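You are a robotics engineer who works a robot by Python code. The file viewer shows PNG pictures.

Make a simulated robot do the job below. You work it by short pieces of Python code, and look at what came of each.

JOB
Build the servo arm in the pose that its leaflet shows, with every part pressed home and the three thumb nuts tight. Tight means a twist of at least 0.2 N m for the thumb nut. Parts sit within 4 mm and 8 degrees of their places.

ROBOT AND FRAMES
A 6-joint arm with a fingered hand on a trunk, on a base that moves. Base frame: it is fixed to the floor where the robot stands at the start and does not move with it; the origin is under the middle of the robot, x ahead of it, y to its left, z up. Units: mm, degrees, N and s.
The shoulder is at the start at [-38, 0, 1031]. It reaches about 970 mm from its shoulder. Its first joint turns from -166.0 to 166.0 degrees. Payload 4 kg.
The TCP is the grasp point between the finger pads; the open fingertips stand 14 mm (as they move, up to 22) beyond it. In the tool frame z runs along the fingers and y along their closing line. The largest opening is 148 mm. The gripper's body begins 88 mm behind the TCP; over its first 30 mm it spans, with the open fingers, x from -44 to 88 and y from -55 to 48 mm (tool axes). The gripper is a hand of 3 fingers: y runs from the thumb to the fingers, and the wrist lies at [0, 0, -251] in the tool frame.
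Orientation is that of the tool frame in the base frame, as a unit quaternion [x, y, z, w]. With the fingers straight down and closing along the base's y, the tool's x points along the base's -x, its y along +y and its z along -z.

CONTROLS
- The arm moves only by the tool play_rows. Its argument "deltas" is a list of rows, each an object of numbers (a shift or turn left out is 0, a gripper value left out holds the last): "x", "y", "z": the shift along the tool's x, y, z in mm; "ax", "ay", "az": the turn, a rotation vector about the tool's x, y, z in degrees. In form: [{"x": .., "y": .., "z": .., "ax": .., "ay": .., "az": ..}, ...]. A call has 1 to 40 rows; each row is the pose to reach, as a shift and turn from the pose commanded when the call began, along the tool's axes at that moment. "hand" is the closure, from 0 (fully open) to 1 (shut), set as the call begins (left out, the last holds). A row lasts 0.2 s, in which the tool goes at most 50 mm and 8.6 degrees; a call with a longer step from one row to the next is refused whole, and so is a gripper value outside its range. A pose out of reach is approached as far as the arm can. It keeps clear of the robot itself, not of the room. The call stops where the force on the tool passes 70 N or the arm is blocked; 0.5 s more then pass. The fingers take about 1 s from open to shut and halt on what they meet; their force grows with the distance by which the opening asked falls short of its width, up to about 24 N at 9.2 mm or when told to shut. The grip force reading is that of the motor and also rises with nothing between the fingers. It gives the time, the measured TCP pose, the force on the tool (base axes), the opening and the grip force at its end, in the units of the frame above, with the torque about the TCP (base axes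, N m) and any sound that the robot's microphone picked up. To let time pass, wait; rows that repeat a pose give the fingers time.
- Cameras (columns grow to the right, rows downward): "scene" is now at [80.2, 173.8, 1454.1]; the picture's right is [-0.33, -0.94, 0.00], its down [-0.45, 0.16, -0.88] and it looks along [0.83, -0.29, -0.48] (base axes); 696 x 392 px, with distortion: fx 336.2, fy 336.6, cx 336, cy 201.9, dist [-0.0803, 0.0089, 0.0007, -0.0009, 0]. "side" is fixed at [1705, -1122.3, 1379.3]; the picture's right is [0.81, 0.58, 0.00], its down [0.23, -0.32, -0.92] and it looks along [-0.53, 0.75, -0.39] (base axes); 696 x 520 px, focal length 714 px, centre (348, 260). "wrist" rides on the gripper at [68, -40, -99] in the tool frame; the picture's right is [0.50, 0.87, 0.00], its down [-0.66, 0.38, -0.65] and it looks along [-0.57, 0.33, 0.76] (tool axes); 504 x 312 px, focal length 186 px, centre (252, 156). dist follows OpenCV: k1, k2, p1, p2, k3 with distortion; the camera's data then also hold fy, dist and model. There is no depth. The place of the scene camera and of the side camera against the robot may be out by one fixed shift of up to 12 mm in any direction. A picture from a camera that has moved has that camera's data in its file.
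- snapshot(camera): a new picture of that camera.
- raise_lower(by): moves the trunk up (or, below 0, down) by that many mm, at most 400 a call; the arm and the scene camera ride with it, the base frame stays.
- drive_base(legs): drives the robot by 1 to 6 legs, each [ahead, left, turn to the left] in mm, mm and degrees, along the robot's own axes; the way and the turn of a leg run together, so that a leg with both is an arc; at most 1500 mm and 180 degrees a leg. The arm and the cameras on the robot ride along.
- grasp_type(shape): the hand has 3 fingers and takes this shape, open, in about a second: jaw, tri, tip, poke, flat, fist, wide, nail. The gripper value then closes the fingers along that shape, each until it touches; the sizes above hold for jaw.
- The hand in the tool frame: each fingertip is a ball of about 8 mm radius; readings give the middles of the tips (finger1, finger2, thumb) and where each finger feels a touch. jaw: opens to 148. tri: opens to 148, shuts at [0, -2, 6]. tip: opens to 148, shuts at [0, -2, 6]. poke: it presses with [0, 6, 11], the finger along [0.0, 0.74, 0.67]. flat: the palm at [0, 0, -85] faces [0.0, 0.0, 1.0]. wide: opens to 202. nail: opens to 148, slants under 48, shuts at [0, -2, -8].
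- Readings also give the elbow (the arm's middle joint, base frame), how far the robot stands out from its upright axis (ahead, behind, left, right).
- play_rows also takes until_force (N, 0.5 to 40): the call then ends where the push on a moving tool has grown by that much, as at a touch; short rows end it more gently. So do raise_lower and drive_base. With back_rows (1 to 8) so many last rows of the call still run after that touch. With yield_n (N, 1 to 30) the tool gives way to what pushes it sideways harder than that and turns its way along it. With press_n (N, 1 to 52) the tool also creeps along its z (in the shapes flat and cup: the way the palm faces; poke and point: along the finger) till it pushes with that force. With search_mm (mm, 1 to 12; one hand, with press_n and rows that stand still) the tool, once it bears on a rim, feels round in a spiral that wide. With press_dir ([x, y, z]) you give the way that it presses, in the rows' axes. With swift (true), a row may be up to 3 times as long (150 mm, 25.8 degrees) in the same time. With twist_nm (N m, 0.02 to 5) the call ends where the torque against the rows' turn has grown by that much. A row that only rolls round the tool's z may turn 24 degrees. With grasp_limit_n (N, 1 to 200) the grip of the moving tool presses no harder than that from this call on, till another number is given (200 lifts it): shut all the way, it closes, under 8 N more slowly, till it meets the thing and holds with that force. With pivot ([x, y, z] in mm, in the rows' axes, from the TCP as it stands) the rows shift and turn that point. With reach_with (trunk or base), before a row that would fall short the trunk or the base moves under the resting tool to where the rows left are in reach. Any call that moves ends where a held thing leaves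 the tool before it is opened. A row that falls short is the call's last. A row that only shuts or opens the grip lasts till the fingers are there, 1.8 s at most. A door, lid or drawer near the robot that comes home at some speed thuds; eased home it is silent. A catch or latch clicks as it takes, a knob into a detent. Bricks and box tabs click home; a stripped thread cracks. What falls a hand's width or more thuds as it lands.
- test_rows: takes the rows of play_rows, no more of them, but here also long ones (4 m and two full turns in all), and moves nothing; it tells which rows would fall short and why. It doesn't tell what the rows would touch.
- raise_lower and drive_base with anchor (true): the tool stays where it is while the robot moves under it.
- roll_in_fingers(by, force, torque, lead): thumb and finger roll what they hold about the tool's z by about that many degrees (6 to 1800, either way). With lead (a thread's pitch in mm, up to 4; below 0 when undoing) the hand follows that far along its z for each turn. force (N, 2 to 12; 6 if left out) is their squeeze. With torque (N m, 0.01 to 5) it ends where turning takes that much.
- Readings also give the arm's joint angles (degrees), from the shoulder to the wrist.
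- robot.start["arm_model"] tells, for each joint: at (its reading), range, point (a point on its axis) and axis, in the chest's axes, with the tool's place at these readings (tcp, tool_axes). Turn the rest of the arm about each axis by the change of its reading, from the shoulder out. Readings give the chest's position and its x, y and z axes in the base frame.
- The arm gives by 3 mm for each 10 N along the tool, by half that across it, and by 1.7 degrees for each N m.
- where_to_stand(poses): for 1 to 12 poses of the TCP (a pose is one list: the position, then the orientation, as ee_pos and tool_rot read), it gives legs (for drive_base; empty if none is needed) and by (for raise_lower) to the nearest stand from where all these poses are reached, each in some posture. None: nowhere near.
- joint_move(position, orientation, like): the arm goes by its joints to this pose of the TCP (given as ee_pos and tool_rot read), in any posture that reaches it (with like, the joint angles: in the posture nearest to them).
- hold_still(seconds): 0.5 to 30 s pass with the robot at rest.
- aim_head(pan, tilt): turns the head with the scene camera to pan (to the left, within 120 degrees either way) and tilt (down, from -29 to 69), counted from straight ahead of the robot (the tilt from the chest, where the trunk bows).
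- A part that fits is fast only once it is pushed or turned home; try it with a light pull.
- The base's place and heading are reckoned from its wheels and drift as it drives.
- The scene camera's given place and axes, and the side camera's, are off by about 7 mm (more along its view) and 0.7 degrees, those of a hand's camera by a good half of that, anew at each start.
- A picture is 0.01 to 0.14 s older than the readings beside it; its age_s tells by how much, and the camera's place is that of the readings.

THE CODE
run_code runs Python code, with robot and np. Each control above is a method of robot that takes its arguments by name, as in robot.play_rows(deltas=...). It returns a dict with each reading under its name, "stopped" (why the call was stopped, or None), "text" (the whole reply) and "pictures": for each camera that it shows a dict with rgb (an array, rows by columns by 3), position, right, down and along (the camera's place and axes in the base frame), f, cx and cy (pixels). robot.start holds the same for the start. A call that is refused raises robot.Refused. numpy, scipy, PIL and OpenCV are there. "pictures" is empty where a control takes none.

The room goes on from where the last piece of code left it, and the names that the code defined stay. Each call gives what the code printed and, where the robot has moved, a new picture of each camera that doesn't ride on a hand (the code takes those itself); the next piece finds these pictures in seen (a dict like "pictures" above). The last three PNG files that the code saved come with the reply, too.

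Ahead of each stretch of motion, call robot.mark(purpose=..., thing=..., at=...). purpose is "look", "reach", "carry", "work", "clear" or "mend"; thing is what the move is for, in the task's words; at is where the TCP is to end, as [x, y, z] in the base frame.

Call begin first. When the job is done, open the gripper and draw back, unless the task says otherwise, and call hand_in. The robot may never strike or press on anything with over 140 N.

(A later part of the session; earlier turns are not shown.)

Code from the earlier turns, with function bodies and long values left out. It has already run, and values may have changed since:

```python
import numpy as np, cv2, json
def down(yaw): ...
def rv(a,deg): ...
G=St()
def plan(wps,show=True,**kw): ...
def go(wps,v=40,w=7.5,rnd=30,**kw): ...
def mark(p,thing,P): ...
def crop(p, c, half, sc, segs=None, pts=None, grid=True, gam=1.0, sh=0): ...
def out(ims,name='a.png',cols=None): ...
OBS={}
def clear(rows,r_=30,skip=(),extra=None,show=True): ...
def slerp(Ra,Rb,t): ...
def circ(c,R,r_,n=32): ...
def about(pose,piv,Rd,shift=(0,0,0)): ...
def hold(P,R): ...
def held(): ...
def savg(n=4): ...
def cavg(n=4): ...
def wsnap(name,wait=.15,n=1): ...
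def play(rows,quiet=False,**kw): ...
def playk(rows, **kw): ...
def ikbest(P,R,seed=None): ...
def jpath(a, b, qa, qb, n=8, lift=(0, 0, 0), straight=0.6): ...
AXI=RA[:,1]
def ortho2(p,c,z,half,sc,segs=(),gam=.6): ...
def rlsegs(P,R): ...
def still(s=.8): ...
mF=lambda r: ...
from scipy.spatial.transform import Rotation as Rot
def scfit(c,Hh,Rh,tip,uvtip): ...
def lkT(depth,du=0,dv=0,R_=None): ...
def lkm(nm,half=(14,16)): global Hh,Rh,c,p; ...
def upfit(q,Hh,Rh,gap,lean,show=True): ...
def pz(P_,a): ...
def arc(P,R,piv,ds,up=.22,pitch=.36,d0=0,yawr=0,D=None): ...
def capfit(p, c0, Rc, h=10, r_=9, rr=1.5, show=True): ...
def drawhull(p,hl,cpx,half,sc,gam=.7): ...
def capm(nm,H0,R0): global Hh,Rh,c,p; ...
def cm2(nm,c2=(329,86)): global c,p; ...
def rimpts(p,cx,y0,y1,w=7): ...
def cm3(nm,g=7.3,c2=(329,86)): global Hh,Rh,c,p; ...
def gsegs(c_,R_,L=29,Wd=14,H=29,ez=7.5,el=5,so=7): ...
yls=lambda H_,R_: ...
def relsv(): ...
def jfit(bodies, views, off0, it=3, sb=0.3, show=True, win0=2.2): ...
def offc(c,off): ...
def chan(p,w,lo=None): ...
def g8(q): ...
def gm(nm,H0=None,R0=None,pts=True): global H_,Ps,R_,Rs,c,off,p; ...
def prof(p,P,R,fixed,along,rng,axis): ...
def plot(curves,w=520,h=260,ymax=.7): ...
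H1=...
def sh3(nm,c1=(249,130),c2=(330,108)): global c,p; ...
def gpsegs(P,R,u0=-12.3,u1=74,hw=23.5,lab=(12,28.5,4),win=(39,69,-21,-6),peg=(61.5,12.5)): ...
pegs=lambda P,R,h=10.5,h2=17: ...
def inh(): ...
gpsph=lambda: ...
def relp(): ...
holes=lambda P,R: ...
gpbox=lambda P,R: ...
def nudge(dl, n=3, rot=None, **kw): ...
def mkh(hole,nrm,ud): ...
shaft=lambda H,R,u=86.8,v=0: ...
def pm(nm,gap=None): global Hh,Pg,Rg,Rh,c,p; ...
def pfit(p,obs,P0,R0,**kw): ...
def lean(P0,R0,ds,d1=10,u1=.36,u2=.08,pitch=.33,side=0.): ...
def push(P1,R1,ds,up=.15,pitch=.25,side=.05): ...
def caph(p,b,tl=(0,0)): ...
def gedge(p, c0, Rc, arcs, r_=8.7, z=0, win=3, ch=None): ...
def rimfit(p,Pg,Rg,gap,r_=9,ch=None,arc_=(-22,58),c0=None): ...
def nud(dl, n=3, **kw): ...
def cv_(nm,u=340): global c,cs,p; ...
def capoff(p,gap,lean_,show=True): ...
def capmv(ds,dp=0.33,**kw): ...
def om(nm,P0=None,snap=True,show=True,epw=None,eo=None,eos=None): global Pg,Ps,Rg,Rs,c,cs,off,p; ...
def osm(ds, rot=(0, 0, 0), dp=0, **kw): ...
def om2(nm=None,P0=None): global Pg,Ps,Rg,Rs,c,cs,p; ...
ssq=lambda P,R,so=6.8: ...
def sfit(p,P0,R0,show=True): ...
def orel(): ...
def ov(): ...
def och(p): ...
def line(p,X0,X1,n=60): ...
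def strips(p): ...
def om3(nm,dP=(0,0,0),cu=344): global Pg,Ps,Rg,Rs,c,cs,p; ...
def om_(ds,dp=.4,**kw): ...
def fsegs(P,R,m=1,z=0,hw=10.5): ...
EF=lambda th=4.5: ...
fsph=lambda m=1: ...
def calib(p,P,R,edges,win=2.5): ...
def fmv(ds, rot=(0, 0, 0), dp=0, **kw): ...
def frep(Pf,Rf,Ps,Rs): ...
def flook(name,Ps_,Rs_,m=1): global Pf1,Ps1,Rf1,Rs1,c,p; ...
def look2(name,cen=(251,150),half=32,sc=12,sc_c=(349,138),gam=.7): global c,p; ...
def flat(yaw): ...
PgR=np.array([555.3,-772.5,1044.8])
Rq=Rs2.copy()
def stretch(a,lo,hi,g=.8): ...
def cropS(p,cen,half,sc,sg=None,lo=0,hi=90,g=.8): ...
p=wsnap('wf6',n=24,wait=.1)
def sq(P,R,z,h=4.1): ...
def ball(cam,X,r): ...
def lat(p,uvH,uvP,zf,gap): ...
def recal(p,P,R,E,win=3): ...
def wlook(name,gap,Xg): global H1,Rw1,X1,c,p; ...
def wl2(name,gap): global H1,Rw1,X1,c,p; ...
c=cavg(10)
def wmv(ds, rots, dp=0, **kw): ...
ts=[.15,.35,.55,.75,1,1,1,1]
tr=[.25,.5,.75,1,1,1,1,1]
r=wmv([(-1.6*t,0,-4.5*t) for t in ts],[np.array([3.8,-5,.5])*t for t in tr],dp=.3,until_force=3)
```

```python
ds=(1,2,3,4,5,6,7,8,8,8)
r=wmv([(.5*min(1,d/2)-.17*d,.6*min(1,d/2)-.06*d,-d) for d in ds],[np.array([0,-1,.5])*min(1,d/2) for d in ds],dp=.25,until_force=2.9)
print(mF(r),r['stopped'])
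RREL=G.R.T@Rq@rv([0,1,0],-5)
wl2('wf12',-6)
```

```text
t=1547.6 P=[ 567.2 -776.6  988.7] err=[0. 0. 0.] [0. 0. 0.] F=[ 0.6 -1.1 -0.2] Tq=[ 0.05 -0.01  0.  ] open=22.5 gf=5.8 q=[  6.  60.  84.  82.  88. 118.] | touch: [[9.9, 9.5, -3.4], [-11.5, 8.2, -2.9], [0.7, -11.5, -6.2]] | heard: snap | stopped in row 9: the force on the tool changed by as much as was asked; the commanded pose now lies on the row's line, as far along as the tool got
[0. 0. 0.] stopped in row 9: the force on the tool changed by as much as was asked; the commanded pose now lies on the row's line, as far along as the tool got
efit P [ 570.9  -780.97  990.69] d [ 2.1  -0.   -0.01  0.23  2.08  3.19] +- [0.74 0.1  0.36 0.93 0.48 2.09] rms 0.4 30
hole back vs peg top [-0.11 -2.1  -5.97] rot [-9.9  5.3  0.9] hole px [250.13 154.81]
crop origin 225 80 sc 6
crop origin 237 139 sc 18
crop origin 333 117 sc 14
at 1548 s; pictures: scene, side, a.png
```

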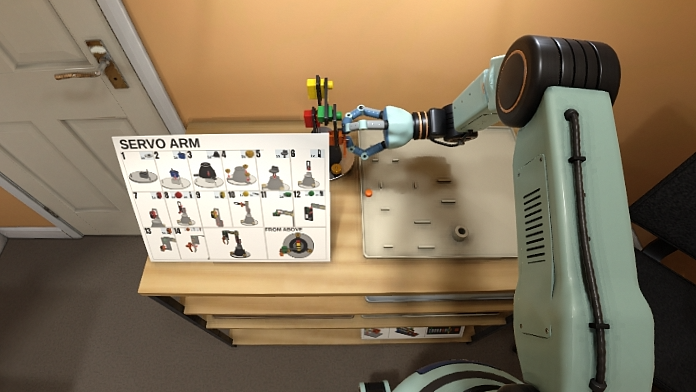

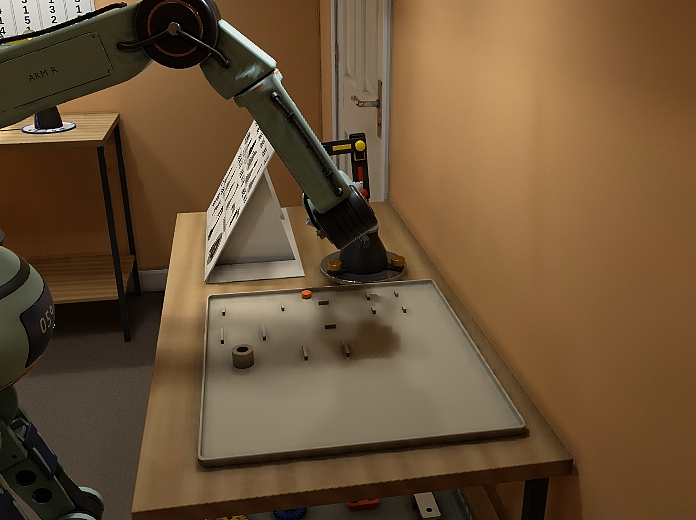

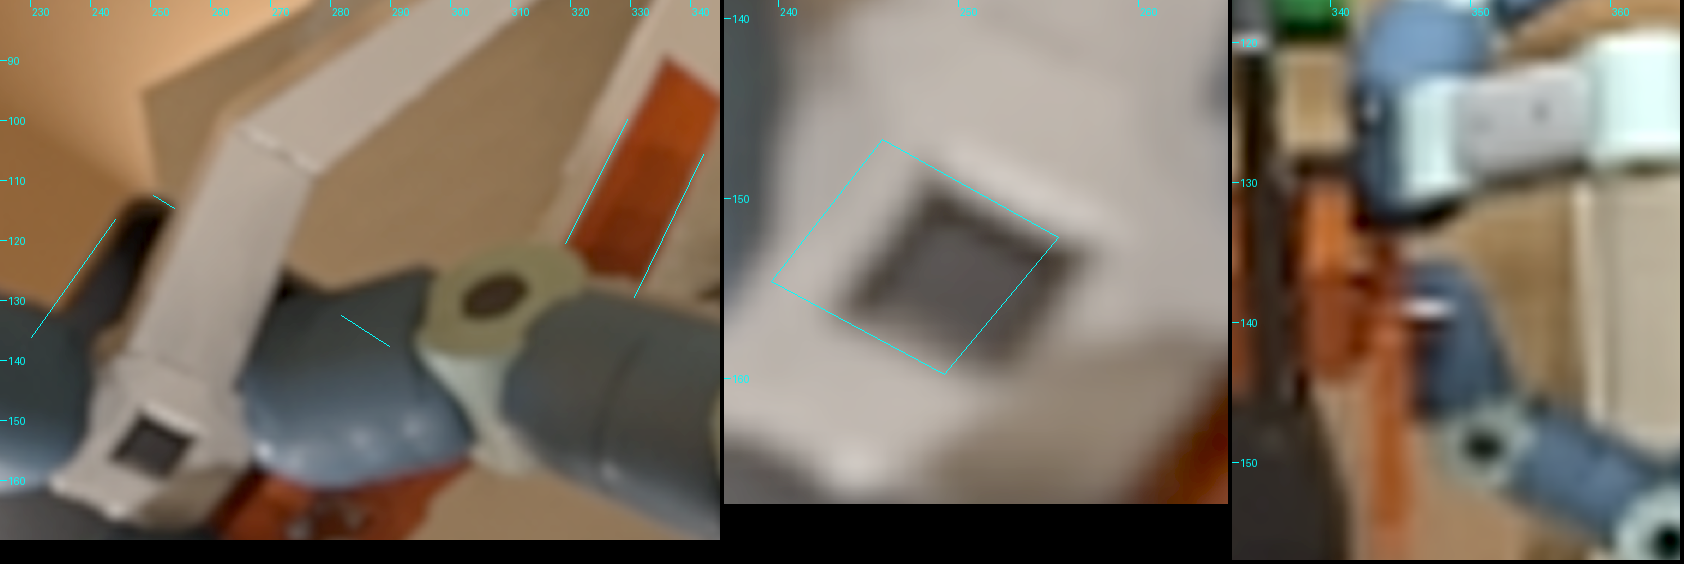

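```python
mark('clear','white finger',G.P-AXI*45)
r=fmv([(.25*d,.04*d,d) for d in (1.5,3,4.5,5.5)],dp=.3)
r=fmv([(.3*d,0,d) for d in (0,1,3,6,10)],dp=.2,hand=1-28/148)
r=fmv([(0,0,d) for d in (6,14,24,34)],dp=0)
p=wsnap('wf13',n=6);c=cavg(8);s_=savg(4)
c2=offc(c,[0.2,-5.6])
out([crop(p,(275,115),(75,60),6,None,gam=.7),crop(c,(347,137),(20,26),14,None,gam=.8)],'a.png')
out([ortho2(c2,np.array([520,-865,0.]),808,(65,55),6,gam=1.2),crop(s_,(310,297),(32,22),12,None)],'b.png')
```

```text
t=1548.6 P=[ 565.9 -779.9  986.3] err=[-1.6  2.1 -0.8] [-0.1  0.   0.2] F=[ 0.6 -1.  -0.8] Tq=[-0.02  0.01 -0.01] open=22.3 gf=6.0 q=[  6.  61.  83.  83.  89. 118.] | touch: [[9.4, 9.1, -2.8], [-11.3, 8.5, -3.9], [-0.1, -12.1, -4.5]]
t=1550.5 P=[ 567.3 -790.1  984.9] err=[-0.1  1.7  1.3] [ 0.  -0.   0.3] F=[-0.6  0.3 -0.3] Tq=[ 0.01 -0.02 -0.01] open=27.3 gf=0.0 q=[  7.  63.  81.  83.  92. 117.]
t=1551.7 P=[ 565.8 -823.9  983.6] err=[-1.   1.9  1.7] [ 0.1 -0.1  0.2] F=[ 0.2 -0.5  0.5] Tq=[ 0.01 -0.03 -0.01] open=27.3 gf=0.1 q=[ 10.  64.  80.  80.  94. 118.]
crop origin 200 55 sc 6
crop origin 327 111 sc 14
crop origin 278 275 sc 12
at 1552 s; pictures: scene, side, a.png, b.png
```

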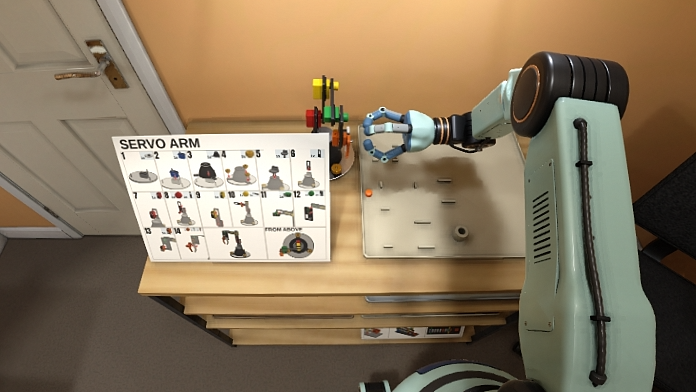

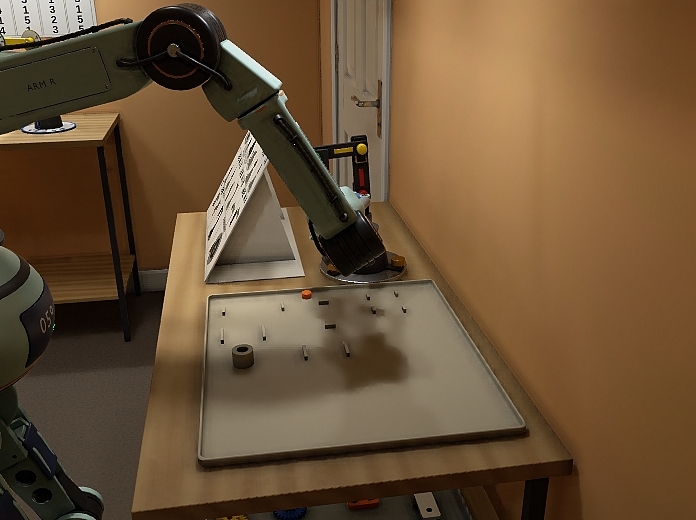

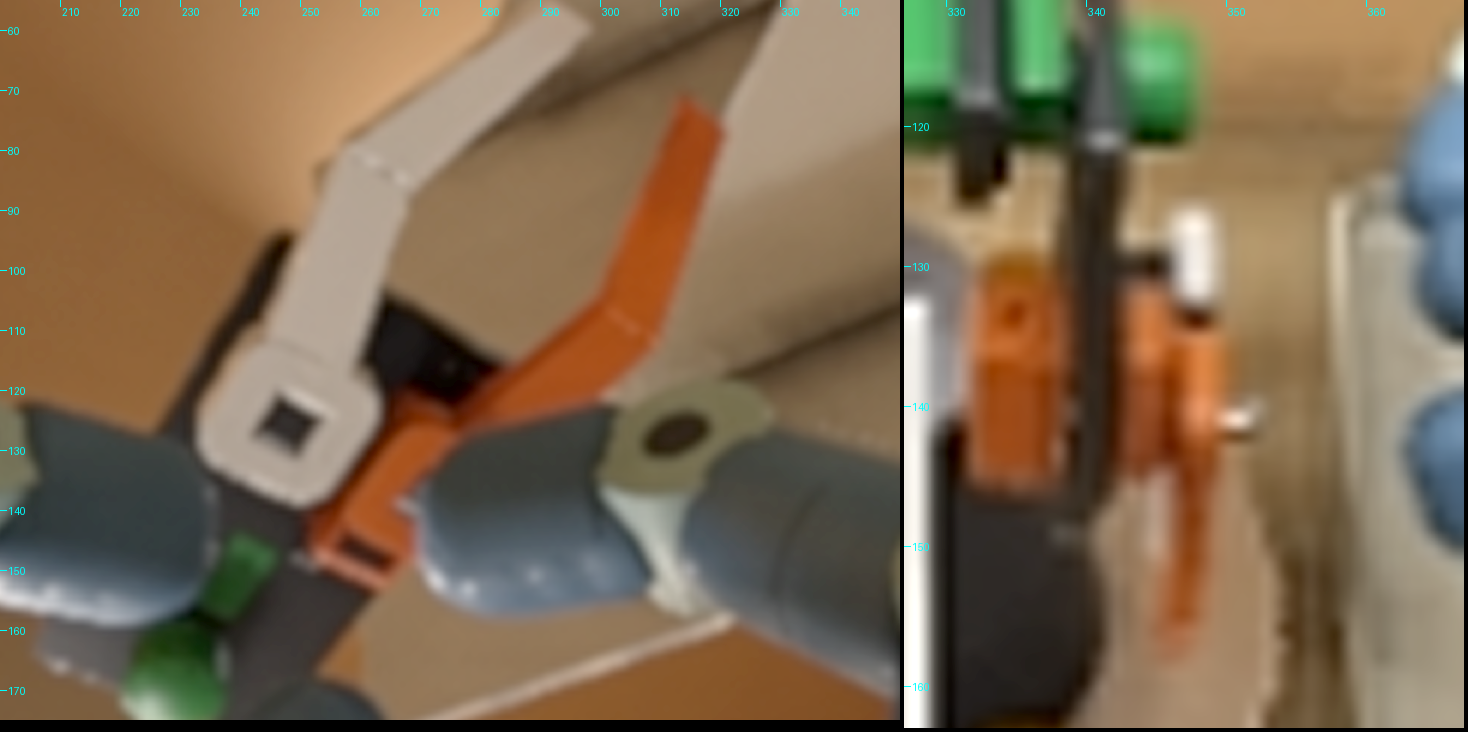

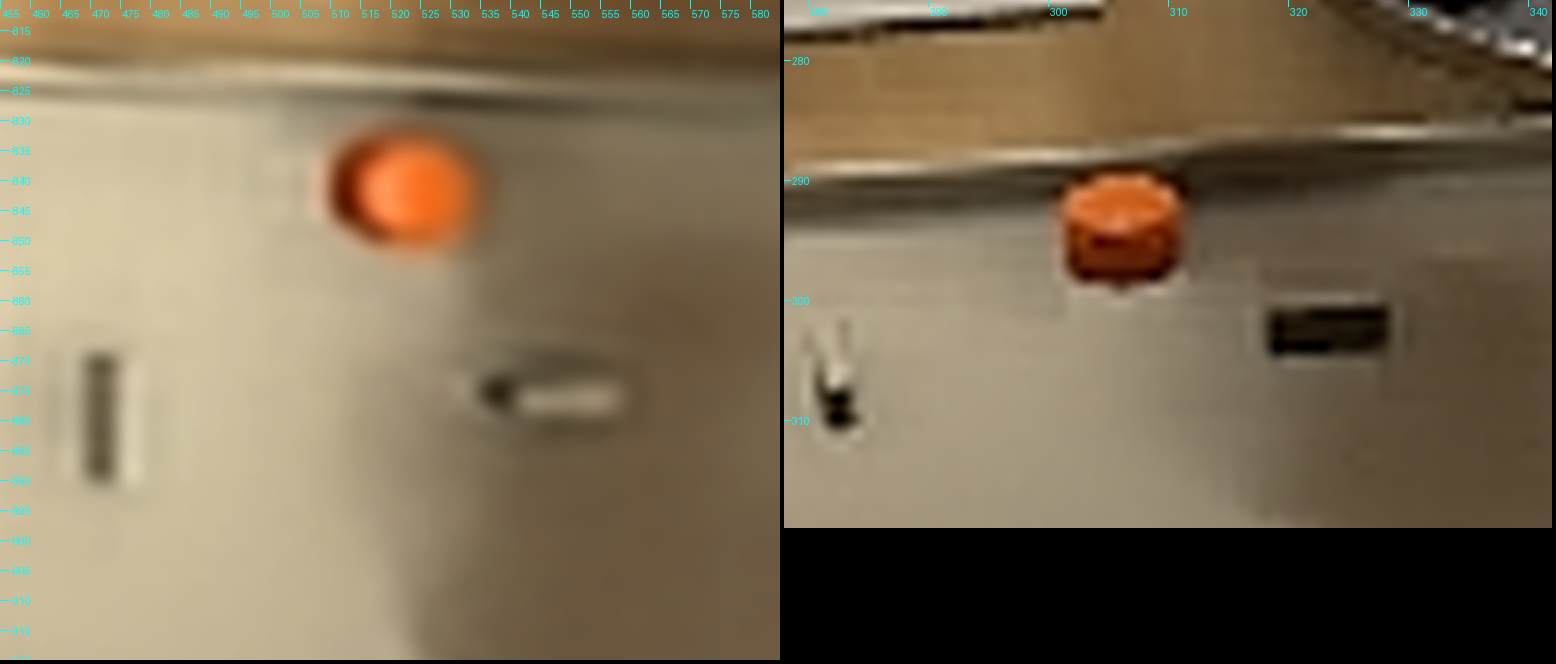

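```python
ch_=[(0,0,11),(12,-4,7),(24,-7,7),(36,-9,6),(48,-5,5),(59,0,4)]
PgR2=PgR+np.array([-1,-1.5,0])
FS=np.array([list(PgR2+Rq@np.array([59.6+a,m*(-12+b),14.5]))+[r_] for m in (1,-1) for a,b,r_ in ch_])
OBS['fingers']=lambda X:(np.linalg.norm(X[:,None]-FS[None,:,:3],axis=2)-FS[None,:,3]).min(1)
print(FS.round())
cap0=np.array([520.5,-844,813.])
for yaw,tl in ((-135,0),(-135,6),(-150,6),(-120,6)):
    Rc=rv([1,0,0],tl)@down(yaw);print(yaw,tl,Rc[:,2].round(2),ikbest(cap0,Rc,seed=np.r_[G.q[:6],140]).round())
    q0=G.q.copy();G.q=ikbest(cap0,Rc,seed=np.r_[G.q[:6],140]);b_=clear([(cap0+[0,0,z],Rc) for z in (0,10,20,35)],8,show=False);G.q=q0;print({k:v for k,v in b_.items() if v[0]<50})
```

```text
[[ 545. -787.  984.   11.]
 [ 541. -787.  972.    7.]
 [ 539. -787.  960.    7.]
 [ 538. -787.  948.    6.]
 [ 542. -786.  936.    5.]
 [ 548. -786.  926.    4.]
 [ 569. -788.  986.   11.]
 [ 573. -787.  974.    7.]
 [ 577. -787.  962.    7.]
 [ 580. -787.  950.    6.]
 [ 576. -787.  938.    5.]
 [ 572. -787.  927.    4.]]
-135 0 [ 0.  0. -1.] [-13.  51.   0.  95.  -2.  30. 149.]
{'table': (11.3, 0, 9), 'leaflet': (28.1, 1, 'arm2'), 'peg': (29.3, 3, 32), 'yl': (32.8, 0, 'arm2'), 'gsv': (12.7, 0, 'arm2'), 'gpl': (13.0, 0, 'arm2'), 'gcap': (11.8, 0, 'arm2'), 'osv2': (22.9, 0, 36), 'opin': (16.3, 3, 33), 'fingers': (10.2, 3, 32)}
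-135 6 [ 0.    0.1  -0.99] [-11.  51.   0.  96.  11.  28. 135.]
{'table': (10.4, 0, 9), 'peg': (36.5, 3, 32), 'gsv': (29.9, 0, 'arm2'), 'gpl': (36.8, 0, 'arm2'), 'gcap': (31.5, 0, 'arm2'), 'osv2': (37.7, 3, 32), 'opin': (27.3, 3, 32), 'fingers': (19.7, 3, 24)}
-150 6 [ 0.    0.1  -0.99] [-11.  51.   0.  96.  11.  28. 150.]
{'table': (10.4, 0, 9), 'peg': (41.0, 3, 32), 'gsv': (29.9, 0, 'arm2'), 'gpl': (36.8, 0, 'arm2'), 'gcap': (31.5, 0, 'arm2'), 'osv2': (40.2, 3, 33), 'opin': (27.8, 3, 33), 'fingers': (26.4, 3, 33)}
-120 6 [ 0.    0.1  -0.99] [-11.  51.   0.  96.  11.  28. 120.]
{'table': (10.5, 0, 9), 'peg': (35.2, 3, 32), 'gsv': (29.9, 0, 'arm2'), 'gpl': (36.8, 0, 'arm2'), 'gcap': (31.5, 0, 'arm2'), 'osv2': (32.7, 3, 32), 'opin': (23.2, 3, 32), 'fingers': (12.2, 3, 24)}
at 1552 s; pictures: none, as the robot has not moved
```

```python
RC=rv([1,0,0],7)@down(-140);b=(cap0+[-1,-10,36],RC)
a=(G.cmd[0]+[-8,-30,-4],G.cmd[1])
qa=ikbest(*a);qb=ikbest(*b,seed=np.r_[G.q[:6],140]);print(qa.round(),qb.round())
wps=[a]+jpath(a,b,qa,qb,n=8,lift=(0,-35,0))
rows,e=plan(wps,v=35,w=7.5,rnd=25);print(len(rows),e);clear(rows,20)
```

```text
[ 14.  64.   0.  80.  78.  95. 116.] [ -9.  46.   0.  98.  12.  31. 138.]
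n 15 maxerr 0.01 qmin [ -9.  46.  78.  12.  31. 117.] qmax [ 13.  64.  98.  79.  95. 138.] end [ -9.  46.  98.  12.  31. 138.] maxstep [3. 2. 3. 6. 7. 3.]
15 0.012915849236412494
n 15 maxerr 0.01 qmin [ -9.  46.  78.  12.  31. 117.] qmax [ 13.  64.  98.  79.  95. 138.] end [ -9.  46.  98.  12.  31. 138.] maxstep [3. 2. 3. 6. 7. 3.]
{'table': (44.8, 14, 9), 'peg': (47.6, 14, 32), 'gsv': (54.6, 14, 'arm2'), 'gpl': (58.8, 14, 32), 'gcap': (56.7, 14, 'arm2'), 'osv2': (50.0, 14, 32), 'opin': (38.3, 14, 32), 'fingers': (30.7, 14, 24)}
at 1552 s; pictures: none, as the robot has not moved
```

```python
mark('reach','orange cap',cap0)
r=go(wps,v=35,w=7.5,rnd=25,hand=1-1/148)
p=wsnap('oc0',n=6,wait=.3);print(r['fingertips'])
cs=lambda X:[circ(np.r_[X[:2],803.],np.eye(3),9),circ(np.r_[X[:2],813.],np.eye(3),8.5)]
out([crop(p,cap0,(70,55),6,cs(cap0),gam=.8),ortho2(p,cap0+[0,-10,0],811,(50,45),7,cs(cap0),gam=.8)],'a.png')
```

```text
t=1555.1 P=[ 519.2 -850.8  850.1] err=[-0.3  3.2  1.1] [ 0.1 -0.   0.2] F=[ 0.1 -0.2  0. ] Tq=[0.   0.01 0.01] open=0.0 gf=5.7 q=[ -9.  46.  97.  12.  31. 138.]
[[4.8, 2.8, -6.1], [-7.6, 4.4, -7.9], [0.1, -7.0, -7.9]]
crop origin 180 67 sc 6
at 1555 s; pictures: scene, side, a.png
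```

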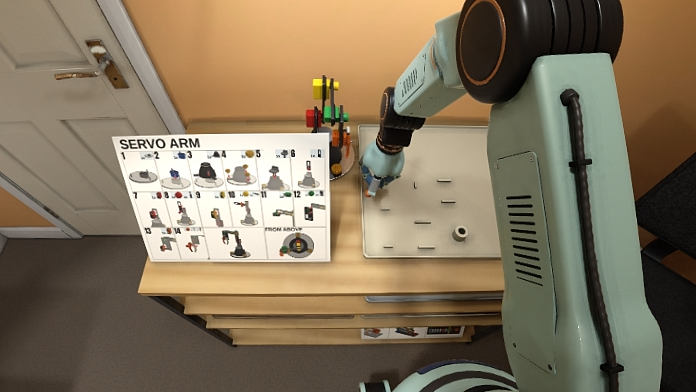

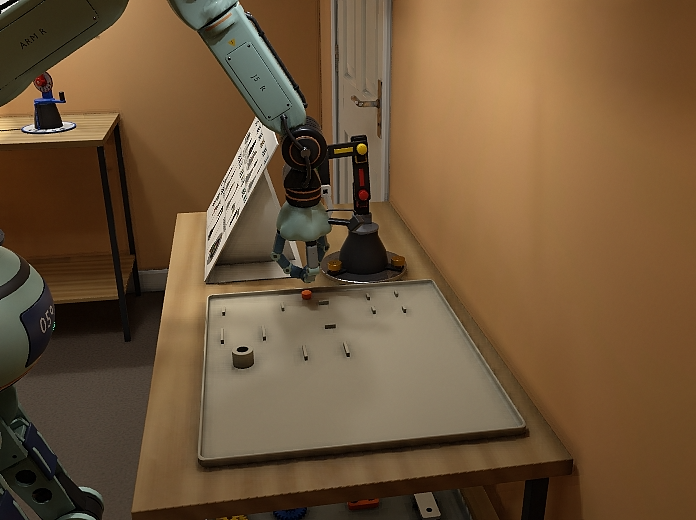

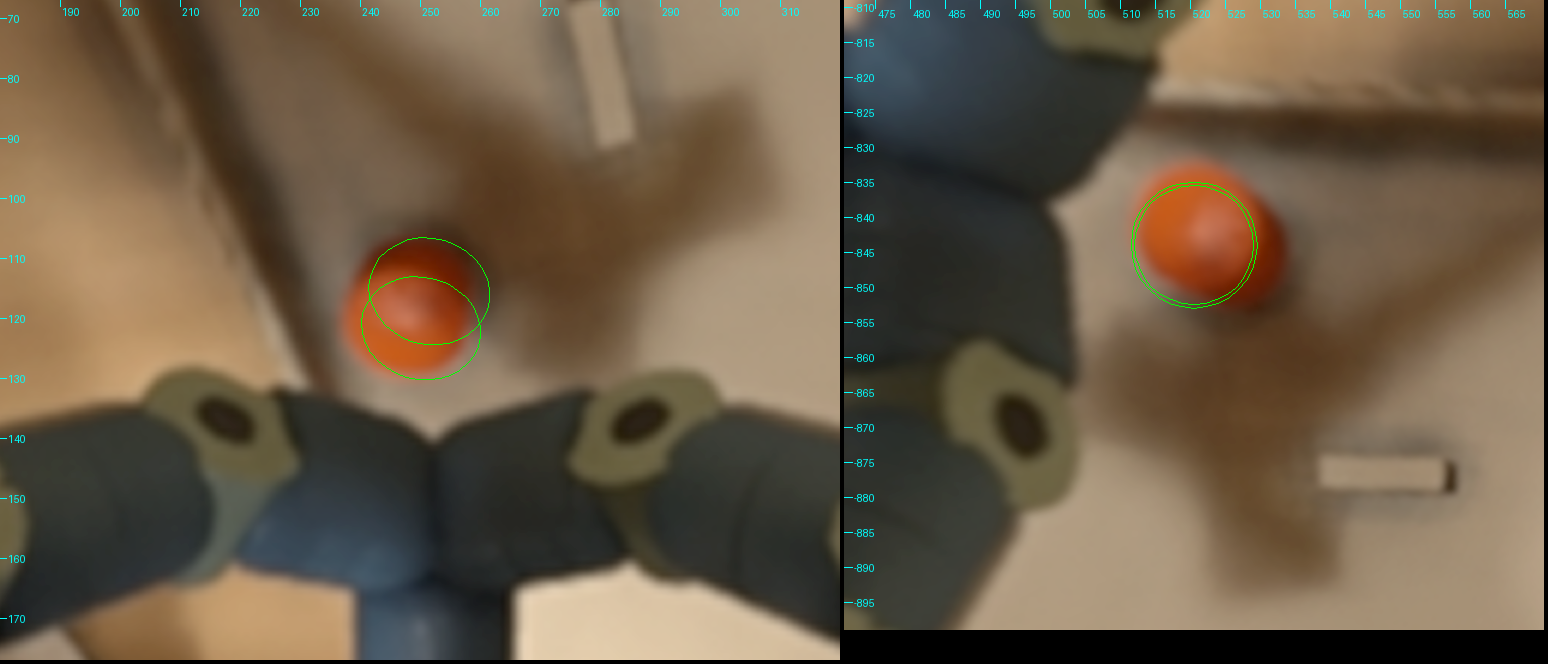

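```python
t0=np.r_[(G.cmd[0]+[2.3,9.8,0])[:2],0]+RC@[.9,0,0]
r=playk([(t0+[0,-6*t,z],RC) for t,z in ((1,840),(.4,830),(0,822))])
r=play([(t0+[0,0,z],RC) for z in (819,817,815,813,811,809)],until_force=2.2)
print(r['stopped'],r.get('touch'))
p=wsnap('oc1',n=3)
out([crop(p,(252,145),(55,45),7,None,gam=.7),crop(savg(3),(307,290),(25,20),14,None,gam=.8)],'a.png')
```

```text
t=1556.1 P=[ 522.5 -842.4  822.3] err=[ 0.3 -0.7  0.4] [0.2 0.1 0.1] F=[-0.2 -0.4 -0.6] Tq=[ 0.    0.   -0.01] open=0.0 gf=5.4 q=[-10.  50.  96.  13.  30. 138.]
t=1557.4 P=[ 522.3 -842.   817.5] err=[0. 0. 0.] [0. 0. 0.] F=[-0.6 -0.8  0.8] Tq=[0.02 0.01 0.01] open=0.0 gf=5.6 q=[-10.  51.  95.  13.  29. 138.] | stopped in row 4: the force on the tool changed by as much as was asked; the commanded pose now lies on the row's line, as far along as the tool got
stopped in row 4: the force on the tool changed by as much as was asked; the commanded pose now lies on the row's line, as far along as the tool got None
crop origin 197 100 sc 7
crop origin 282 270 sc 14
at 1557 s; pictures: scene, side, a.png
```

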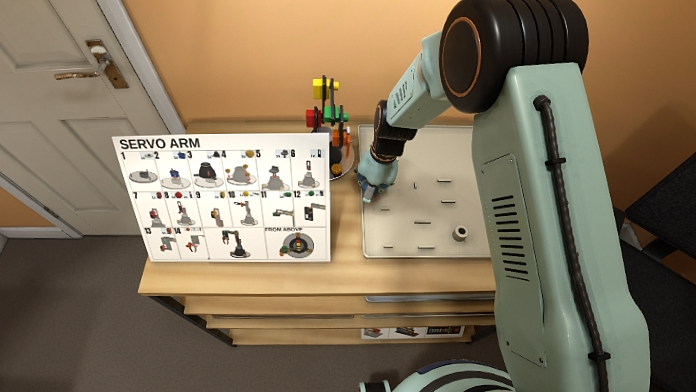

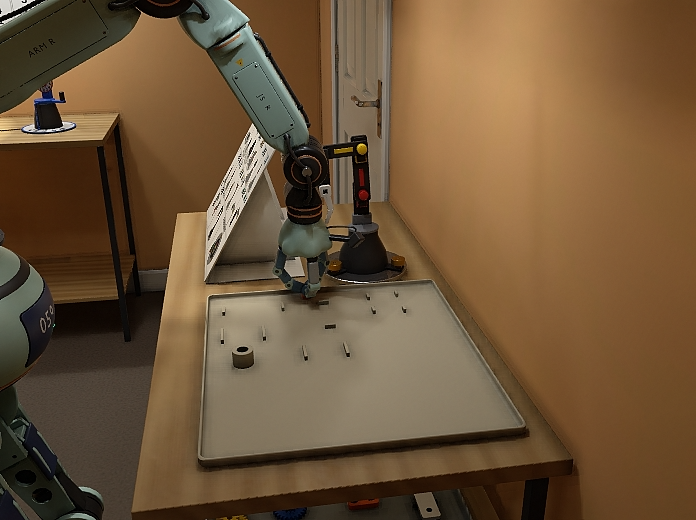

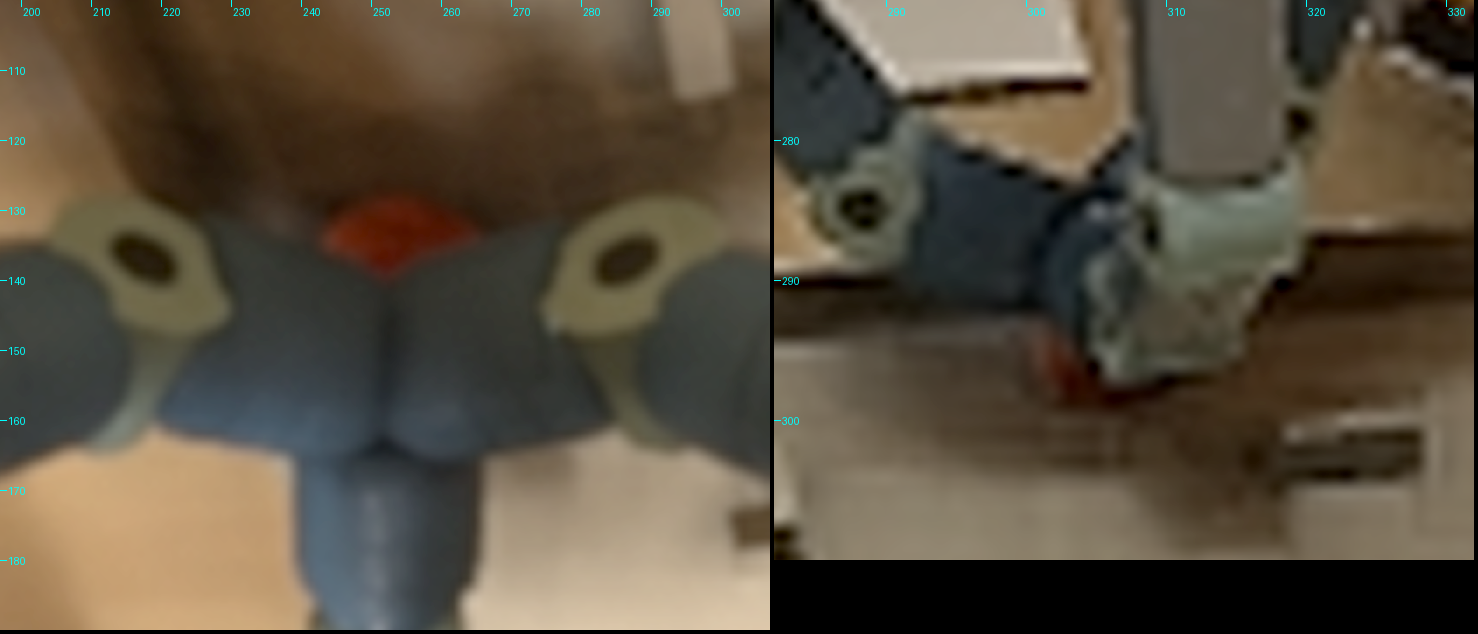

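```python
mark('work','orange cap',G.P+[-9,-24,0])
P0,R0=G.cmd;R0=RC
rows=[(P0,R0)]*3+[(P0+np.array([-9,-24,0])*t,R0) for t in (.1,.28,.5,.72,.9,1)]
r=play(rows,press_n=3,press_dir=[float(x) for x in R0.T@[0,0,-1.]])
p=wsnap('oc2',n=3)
out([crop(p,(252,135),(65,55),6,None,gam=.7),crop(savg(3),(303,295),(25,20),14,None,gam=.8)],'a.png')
```

```text
t=1559.5 P=[ 515.3 -865.9  813.1] err=[0. 0. 0.] [0. 0. 0.] F=[ 0.1 -0.1 -0.4] Tq=[ 0.02 -0.05 -0.02] open=0.0 gf=6.6 q=[ -8.  50.  98.  13.  28. 136.]
crop origin 187 80 sc 6
crop origin 278 275 sc 14
at 1560 s; pictures: scene, side, a.png
```

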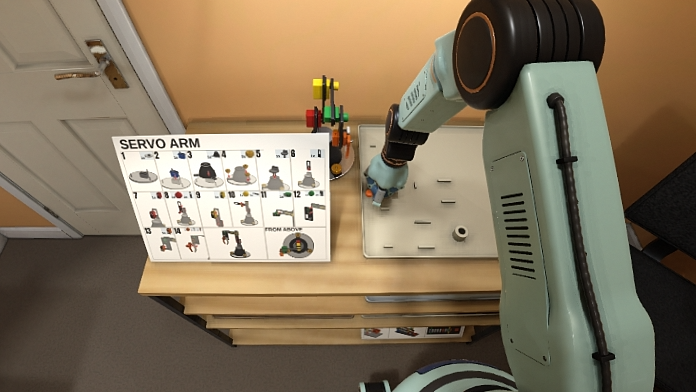

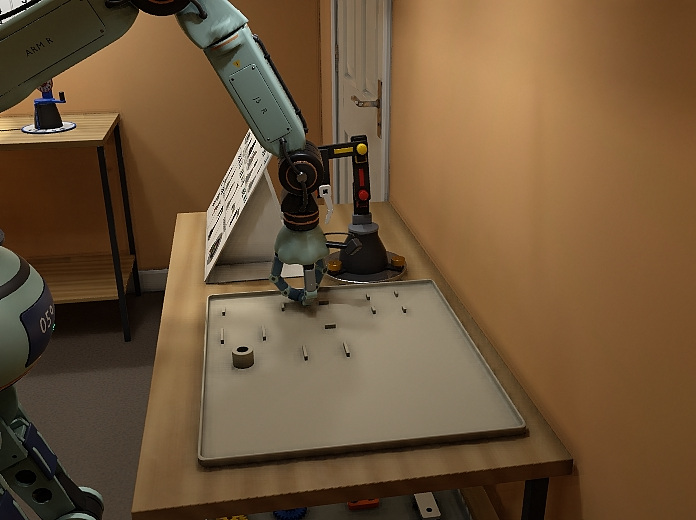

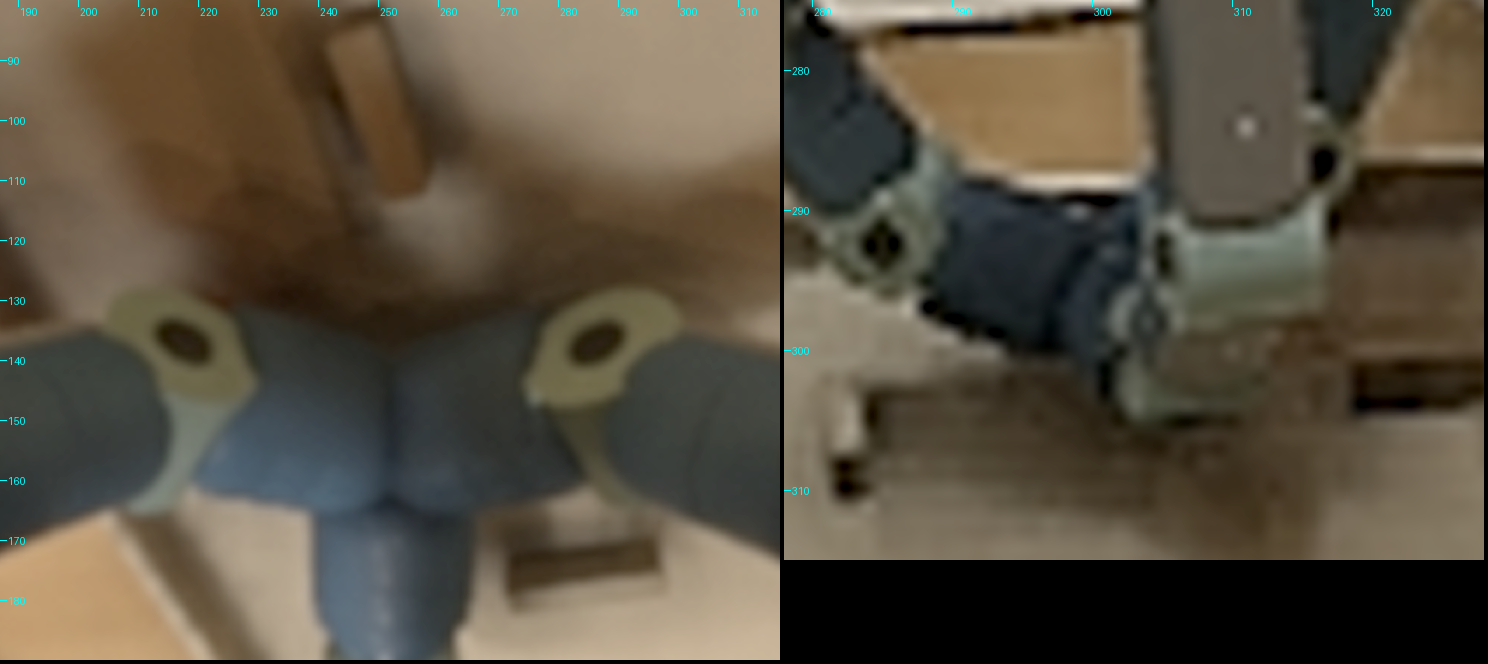

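```python
c=cavg(8);c2=offc(c,[0.2,-5.6])
out([crop(c,(375,195),(25,22),14,None,gam=.9),ortho2(c2,np.array([520,-855,0.]),808,(50,45),7,gam=1.1)],'a.png')
print(G.P,G.cmd[0],G.r.get('touch'))
```

```text
crop origin 350 173 sc 14
[ 515.34 -865.95  813.1 ] [ 515.34 -865.95  813.29] None
at 1560 s; pictures: a.png
```

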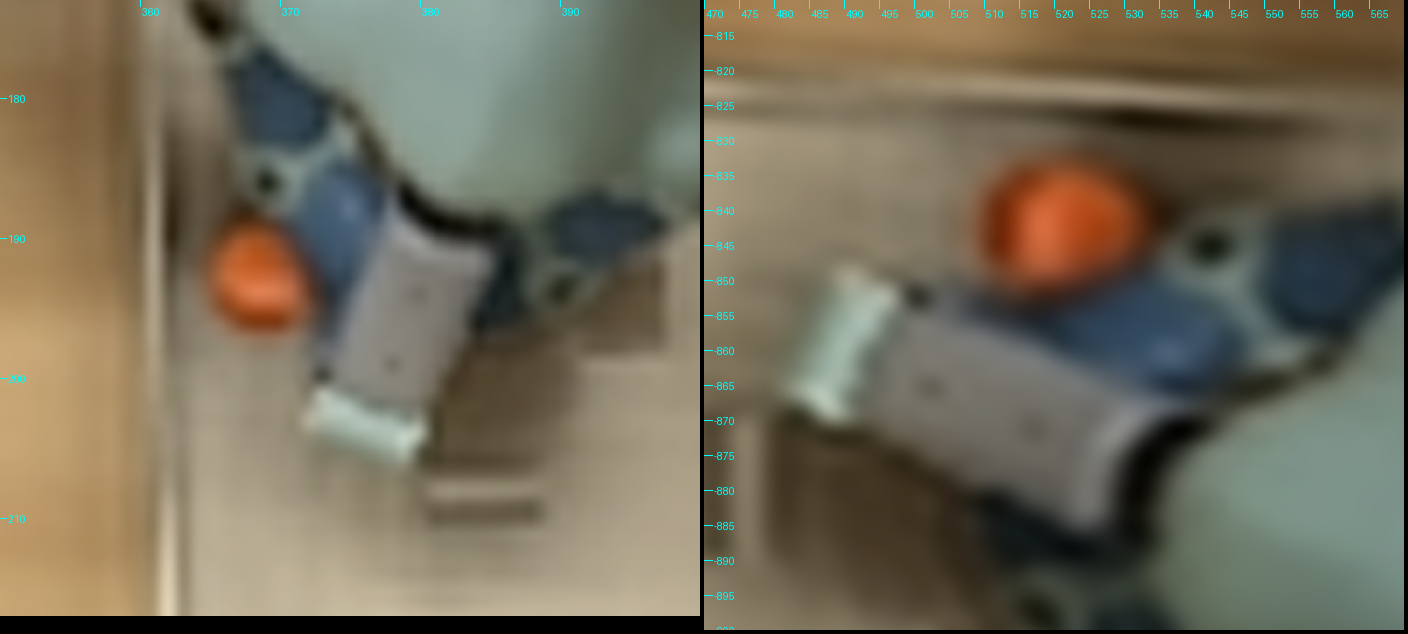

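```python
mark('mend','orange cap',[521.5,-842,808])
RC2=rv([1,0,0],7)@down(-150);t0=np.array([522,-842.5,0.])
P0=G.cmd[0].copy()
r=playk([(P0+[0,-1,6],RC),(P0+[1,3,13],slerp(RC,RC2,.3)),(t0+[-2,-10,828],slerp(RC,RC2,.7)),(t0+[0,-2,826],RC2),(t0+[0,-1,821],RC2)],hand=1-30/148)
p=wsnap('oc3',n=5,wait=.3);print(r['fingertips'])
out([crop(p,(252,140),(55,45),7,cs(np.array([521.5,-841.5])),gam=.7),ortho2(p,np.array([521,-845,0.]),811,(35,35),9,[circ(np.r_[(G.P+G.R@t)[:2],811],np.eye(3),8) for t in np.array(r['fingertips'])+[0,0,10]],gam=.7)],'a.png')
```

```text
t=1560.9 P=[ 521.7 -846.3  822.1] err=[-0.3 -2.8  1.1] [-0.6 -0.2  0.5] F=[ 0.5 -0.2  0.4] Tq=[0.   0.01 0.  ] open=28.7 gf=0.1 q=[-10.  50.  96.  12.  29. 148.]
[[20.0, 10.7, -8.3], [-20.0, 11.0, -8.4], [0.1, -23.5, -7.5]]
crop origin 197 95 sc 7
at 1561 s; pictures: scene, side, a.png
```

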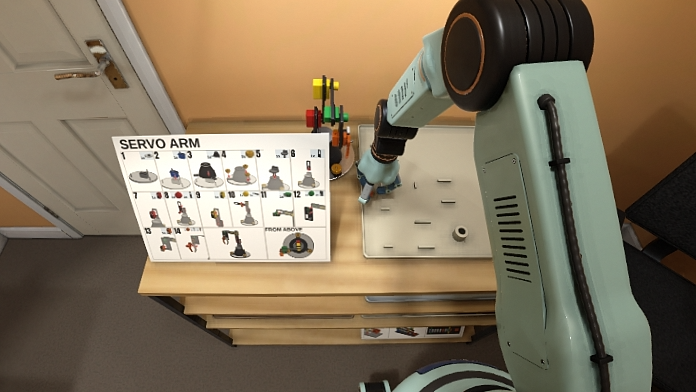

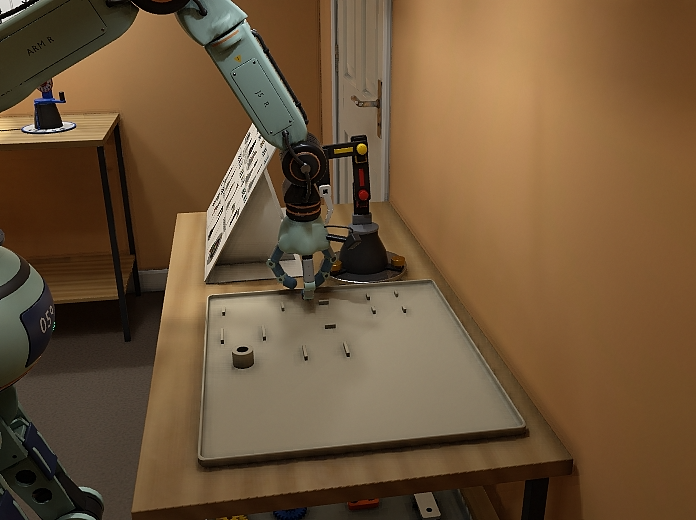

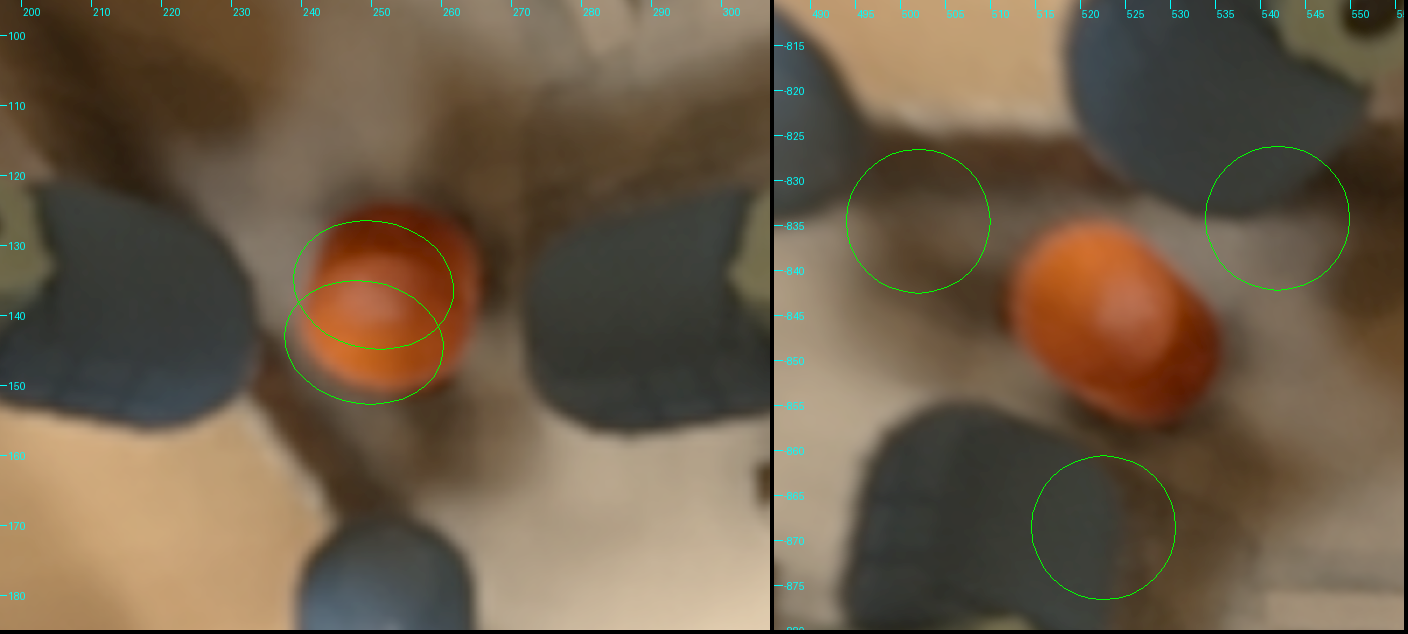

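```python
RC3=rv([1,0,0],4)@down(-150);P0=G.cmd[0]+[.3,.8,0]
r=play([(np.r_[P0[:2],z],slerp(RC2,RC3,t)) for z,t in ((817,.5),(813,1),(810.5,1),(808.5,1),(807,1),(805.5,1),(805.5,1))],until_force=2.2)
print(r['stopped'],r.get('touch'))
p=wsnap('oc4',n=5,wait=.2)
out([crop(p,(252,145),(55,45),7,cs(np.array([522,-844.3])),gam=.7),crop(savg(3),(307,290),(25,20),14,None,gam=.8)],'a.png')
```

```text
t=1562.5 P=[ 521.7 -845.3  809.7] err=[0. 0. 0.] [0. 0. 0.] F=[-0.4 -0.4  0.6] Tq=[-0.01  0.   -0.01] open=29.0 gf=0.0 q=[-12.  51.  95.   6.  28. 155.] | touch: [-, -, [-3.5, -28.6, -3.3]] | stopped in row 6: the force on the tool changed by as much as was asked; the commanded pose now lies on the row's line, as far along as the tool got
stopped in row 6: the force on the tool changed by as much as was asked; the commanded pose now lies on the row's line, as far along as the tool got [None, None, [-3.5, -28.6, -3.3]]
crop origin 197 100 sc 7
crop origin 282 270 sc 14
at 1562 s; pictures: scene, side, a.png
```

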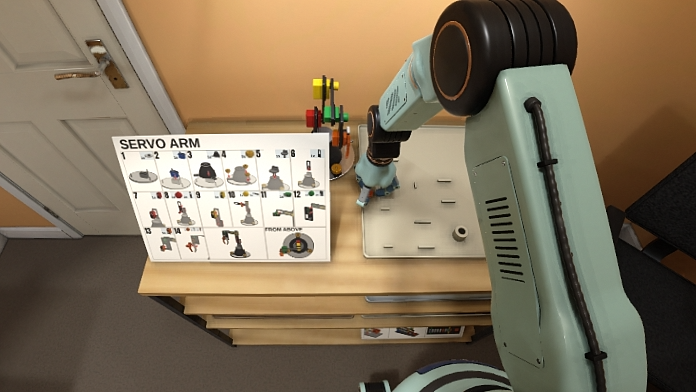

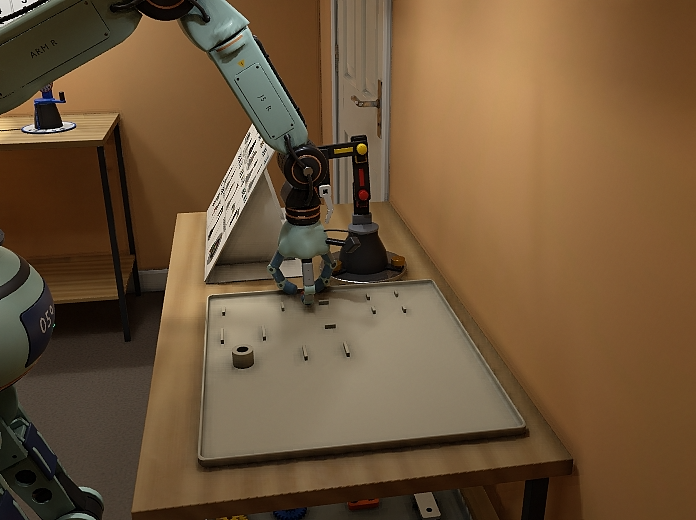

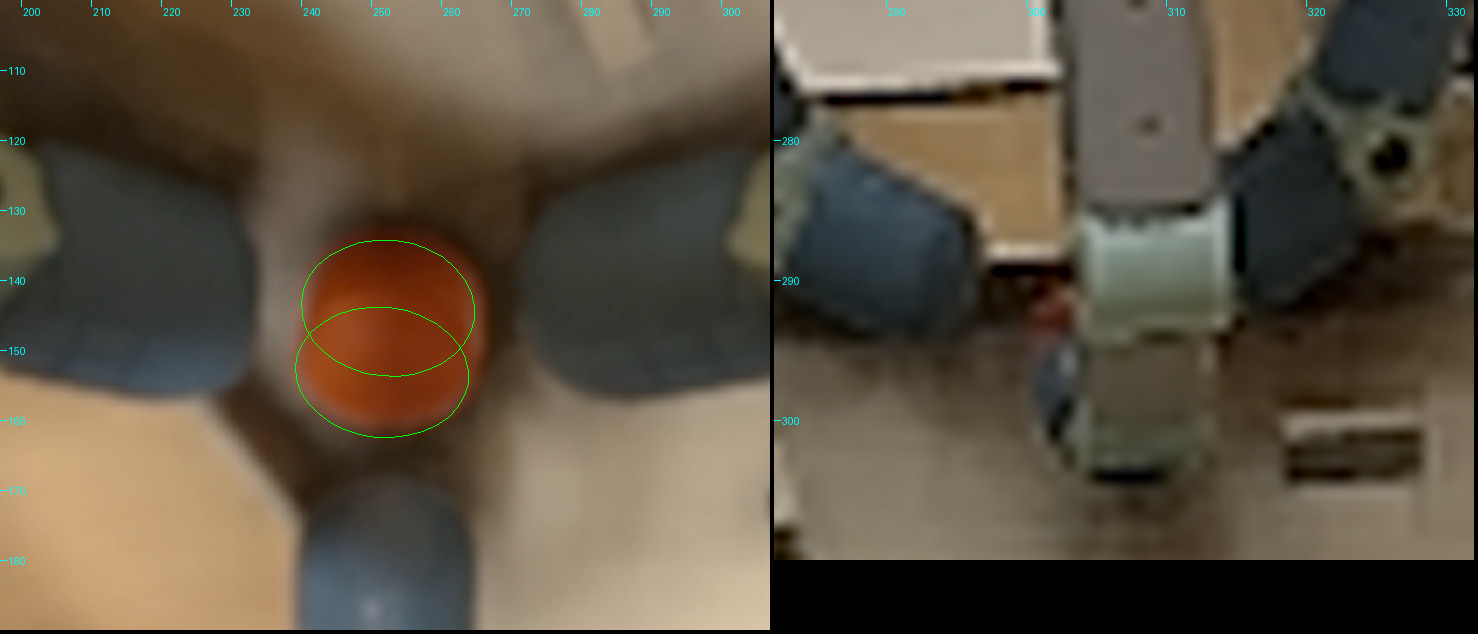

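```python
mark('work','orange cap',G.P+[-3,-15,0])
P0=G.cmd[0].copy()
r=playk([(P0+[0,0,.3],RC3)],hand=1,grasp_limit_n=3);print(r['fingertips'])
RC4=down(-150)
r=playk([(P0+np.array([-3*t,-15*t,.3-1.0*t]),slerp(RC3,RC4,t)) for t in (.15,.4,.7,.9,1)])
p=wsnap('oc5',n=5,wait=.2)
out([crop(p,(252,145),(55,45),7,cs(np.array([519,-859.3])),gam=.7),crop(savg(3),(307,295),(25,20),14,None,gam=.8)],'a.png')
```

```text
t=1563.1 P=[ 521.7 -845.2  809.5] err=[ 0.   0.1 -0.5] [-0.1 -0.2  0.1] F=[-0.4  0.4 -0.2] Tq=[-0.01 -0.01 -0.02] open=18.7 gf=0.0 q=[-12.  51.  95.   6.  28. 155.]
[[15.6, 8.3, -8.5], [-15.5, 8.8, -7.5], [-0.1, -15.8, -6.9]]
t=1564.6 P=[ 518.3 -859.9  810.1] err=[-0.3  0.5  1.1] [0.  0.2 0.1] F=[-0.2  1.2  2.1] Tq=[-0.   -0.04  0.01] open=13.4 gf=3.0 q=[-12.  51.  96.  -2.  29. 162.] | touch: [[8.5, 3.5, -2.2], [-5.9, 4.2, -1.9], [1.0, -9.6, -2.8]]
crop origin 197 100 sc 7
crop origin 282 275 sc 14
at 1565 s; pictures: scene, side, a.png
```

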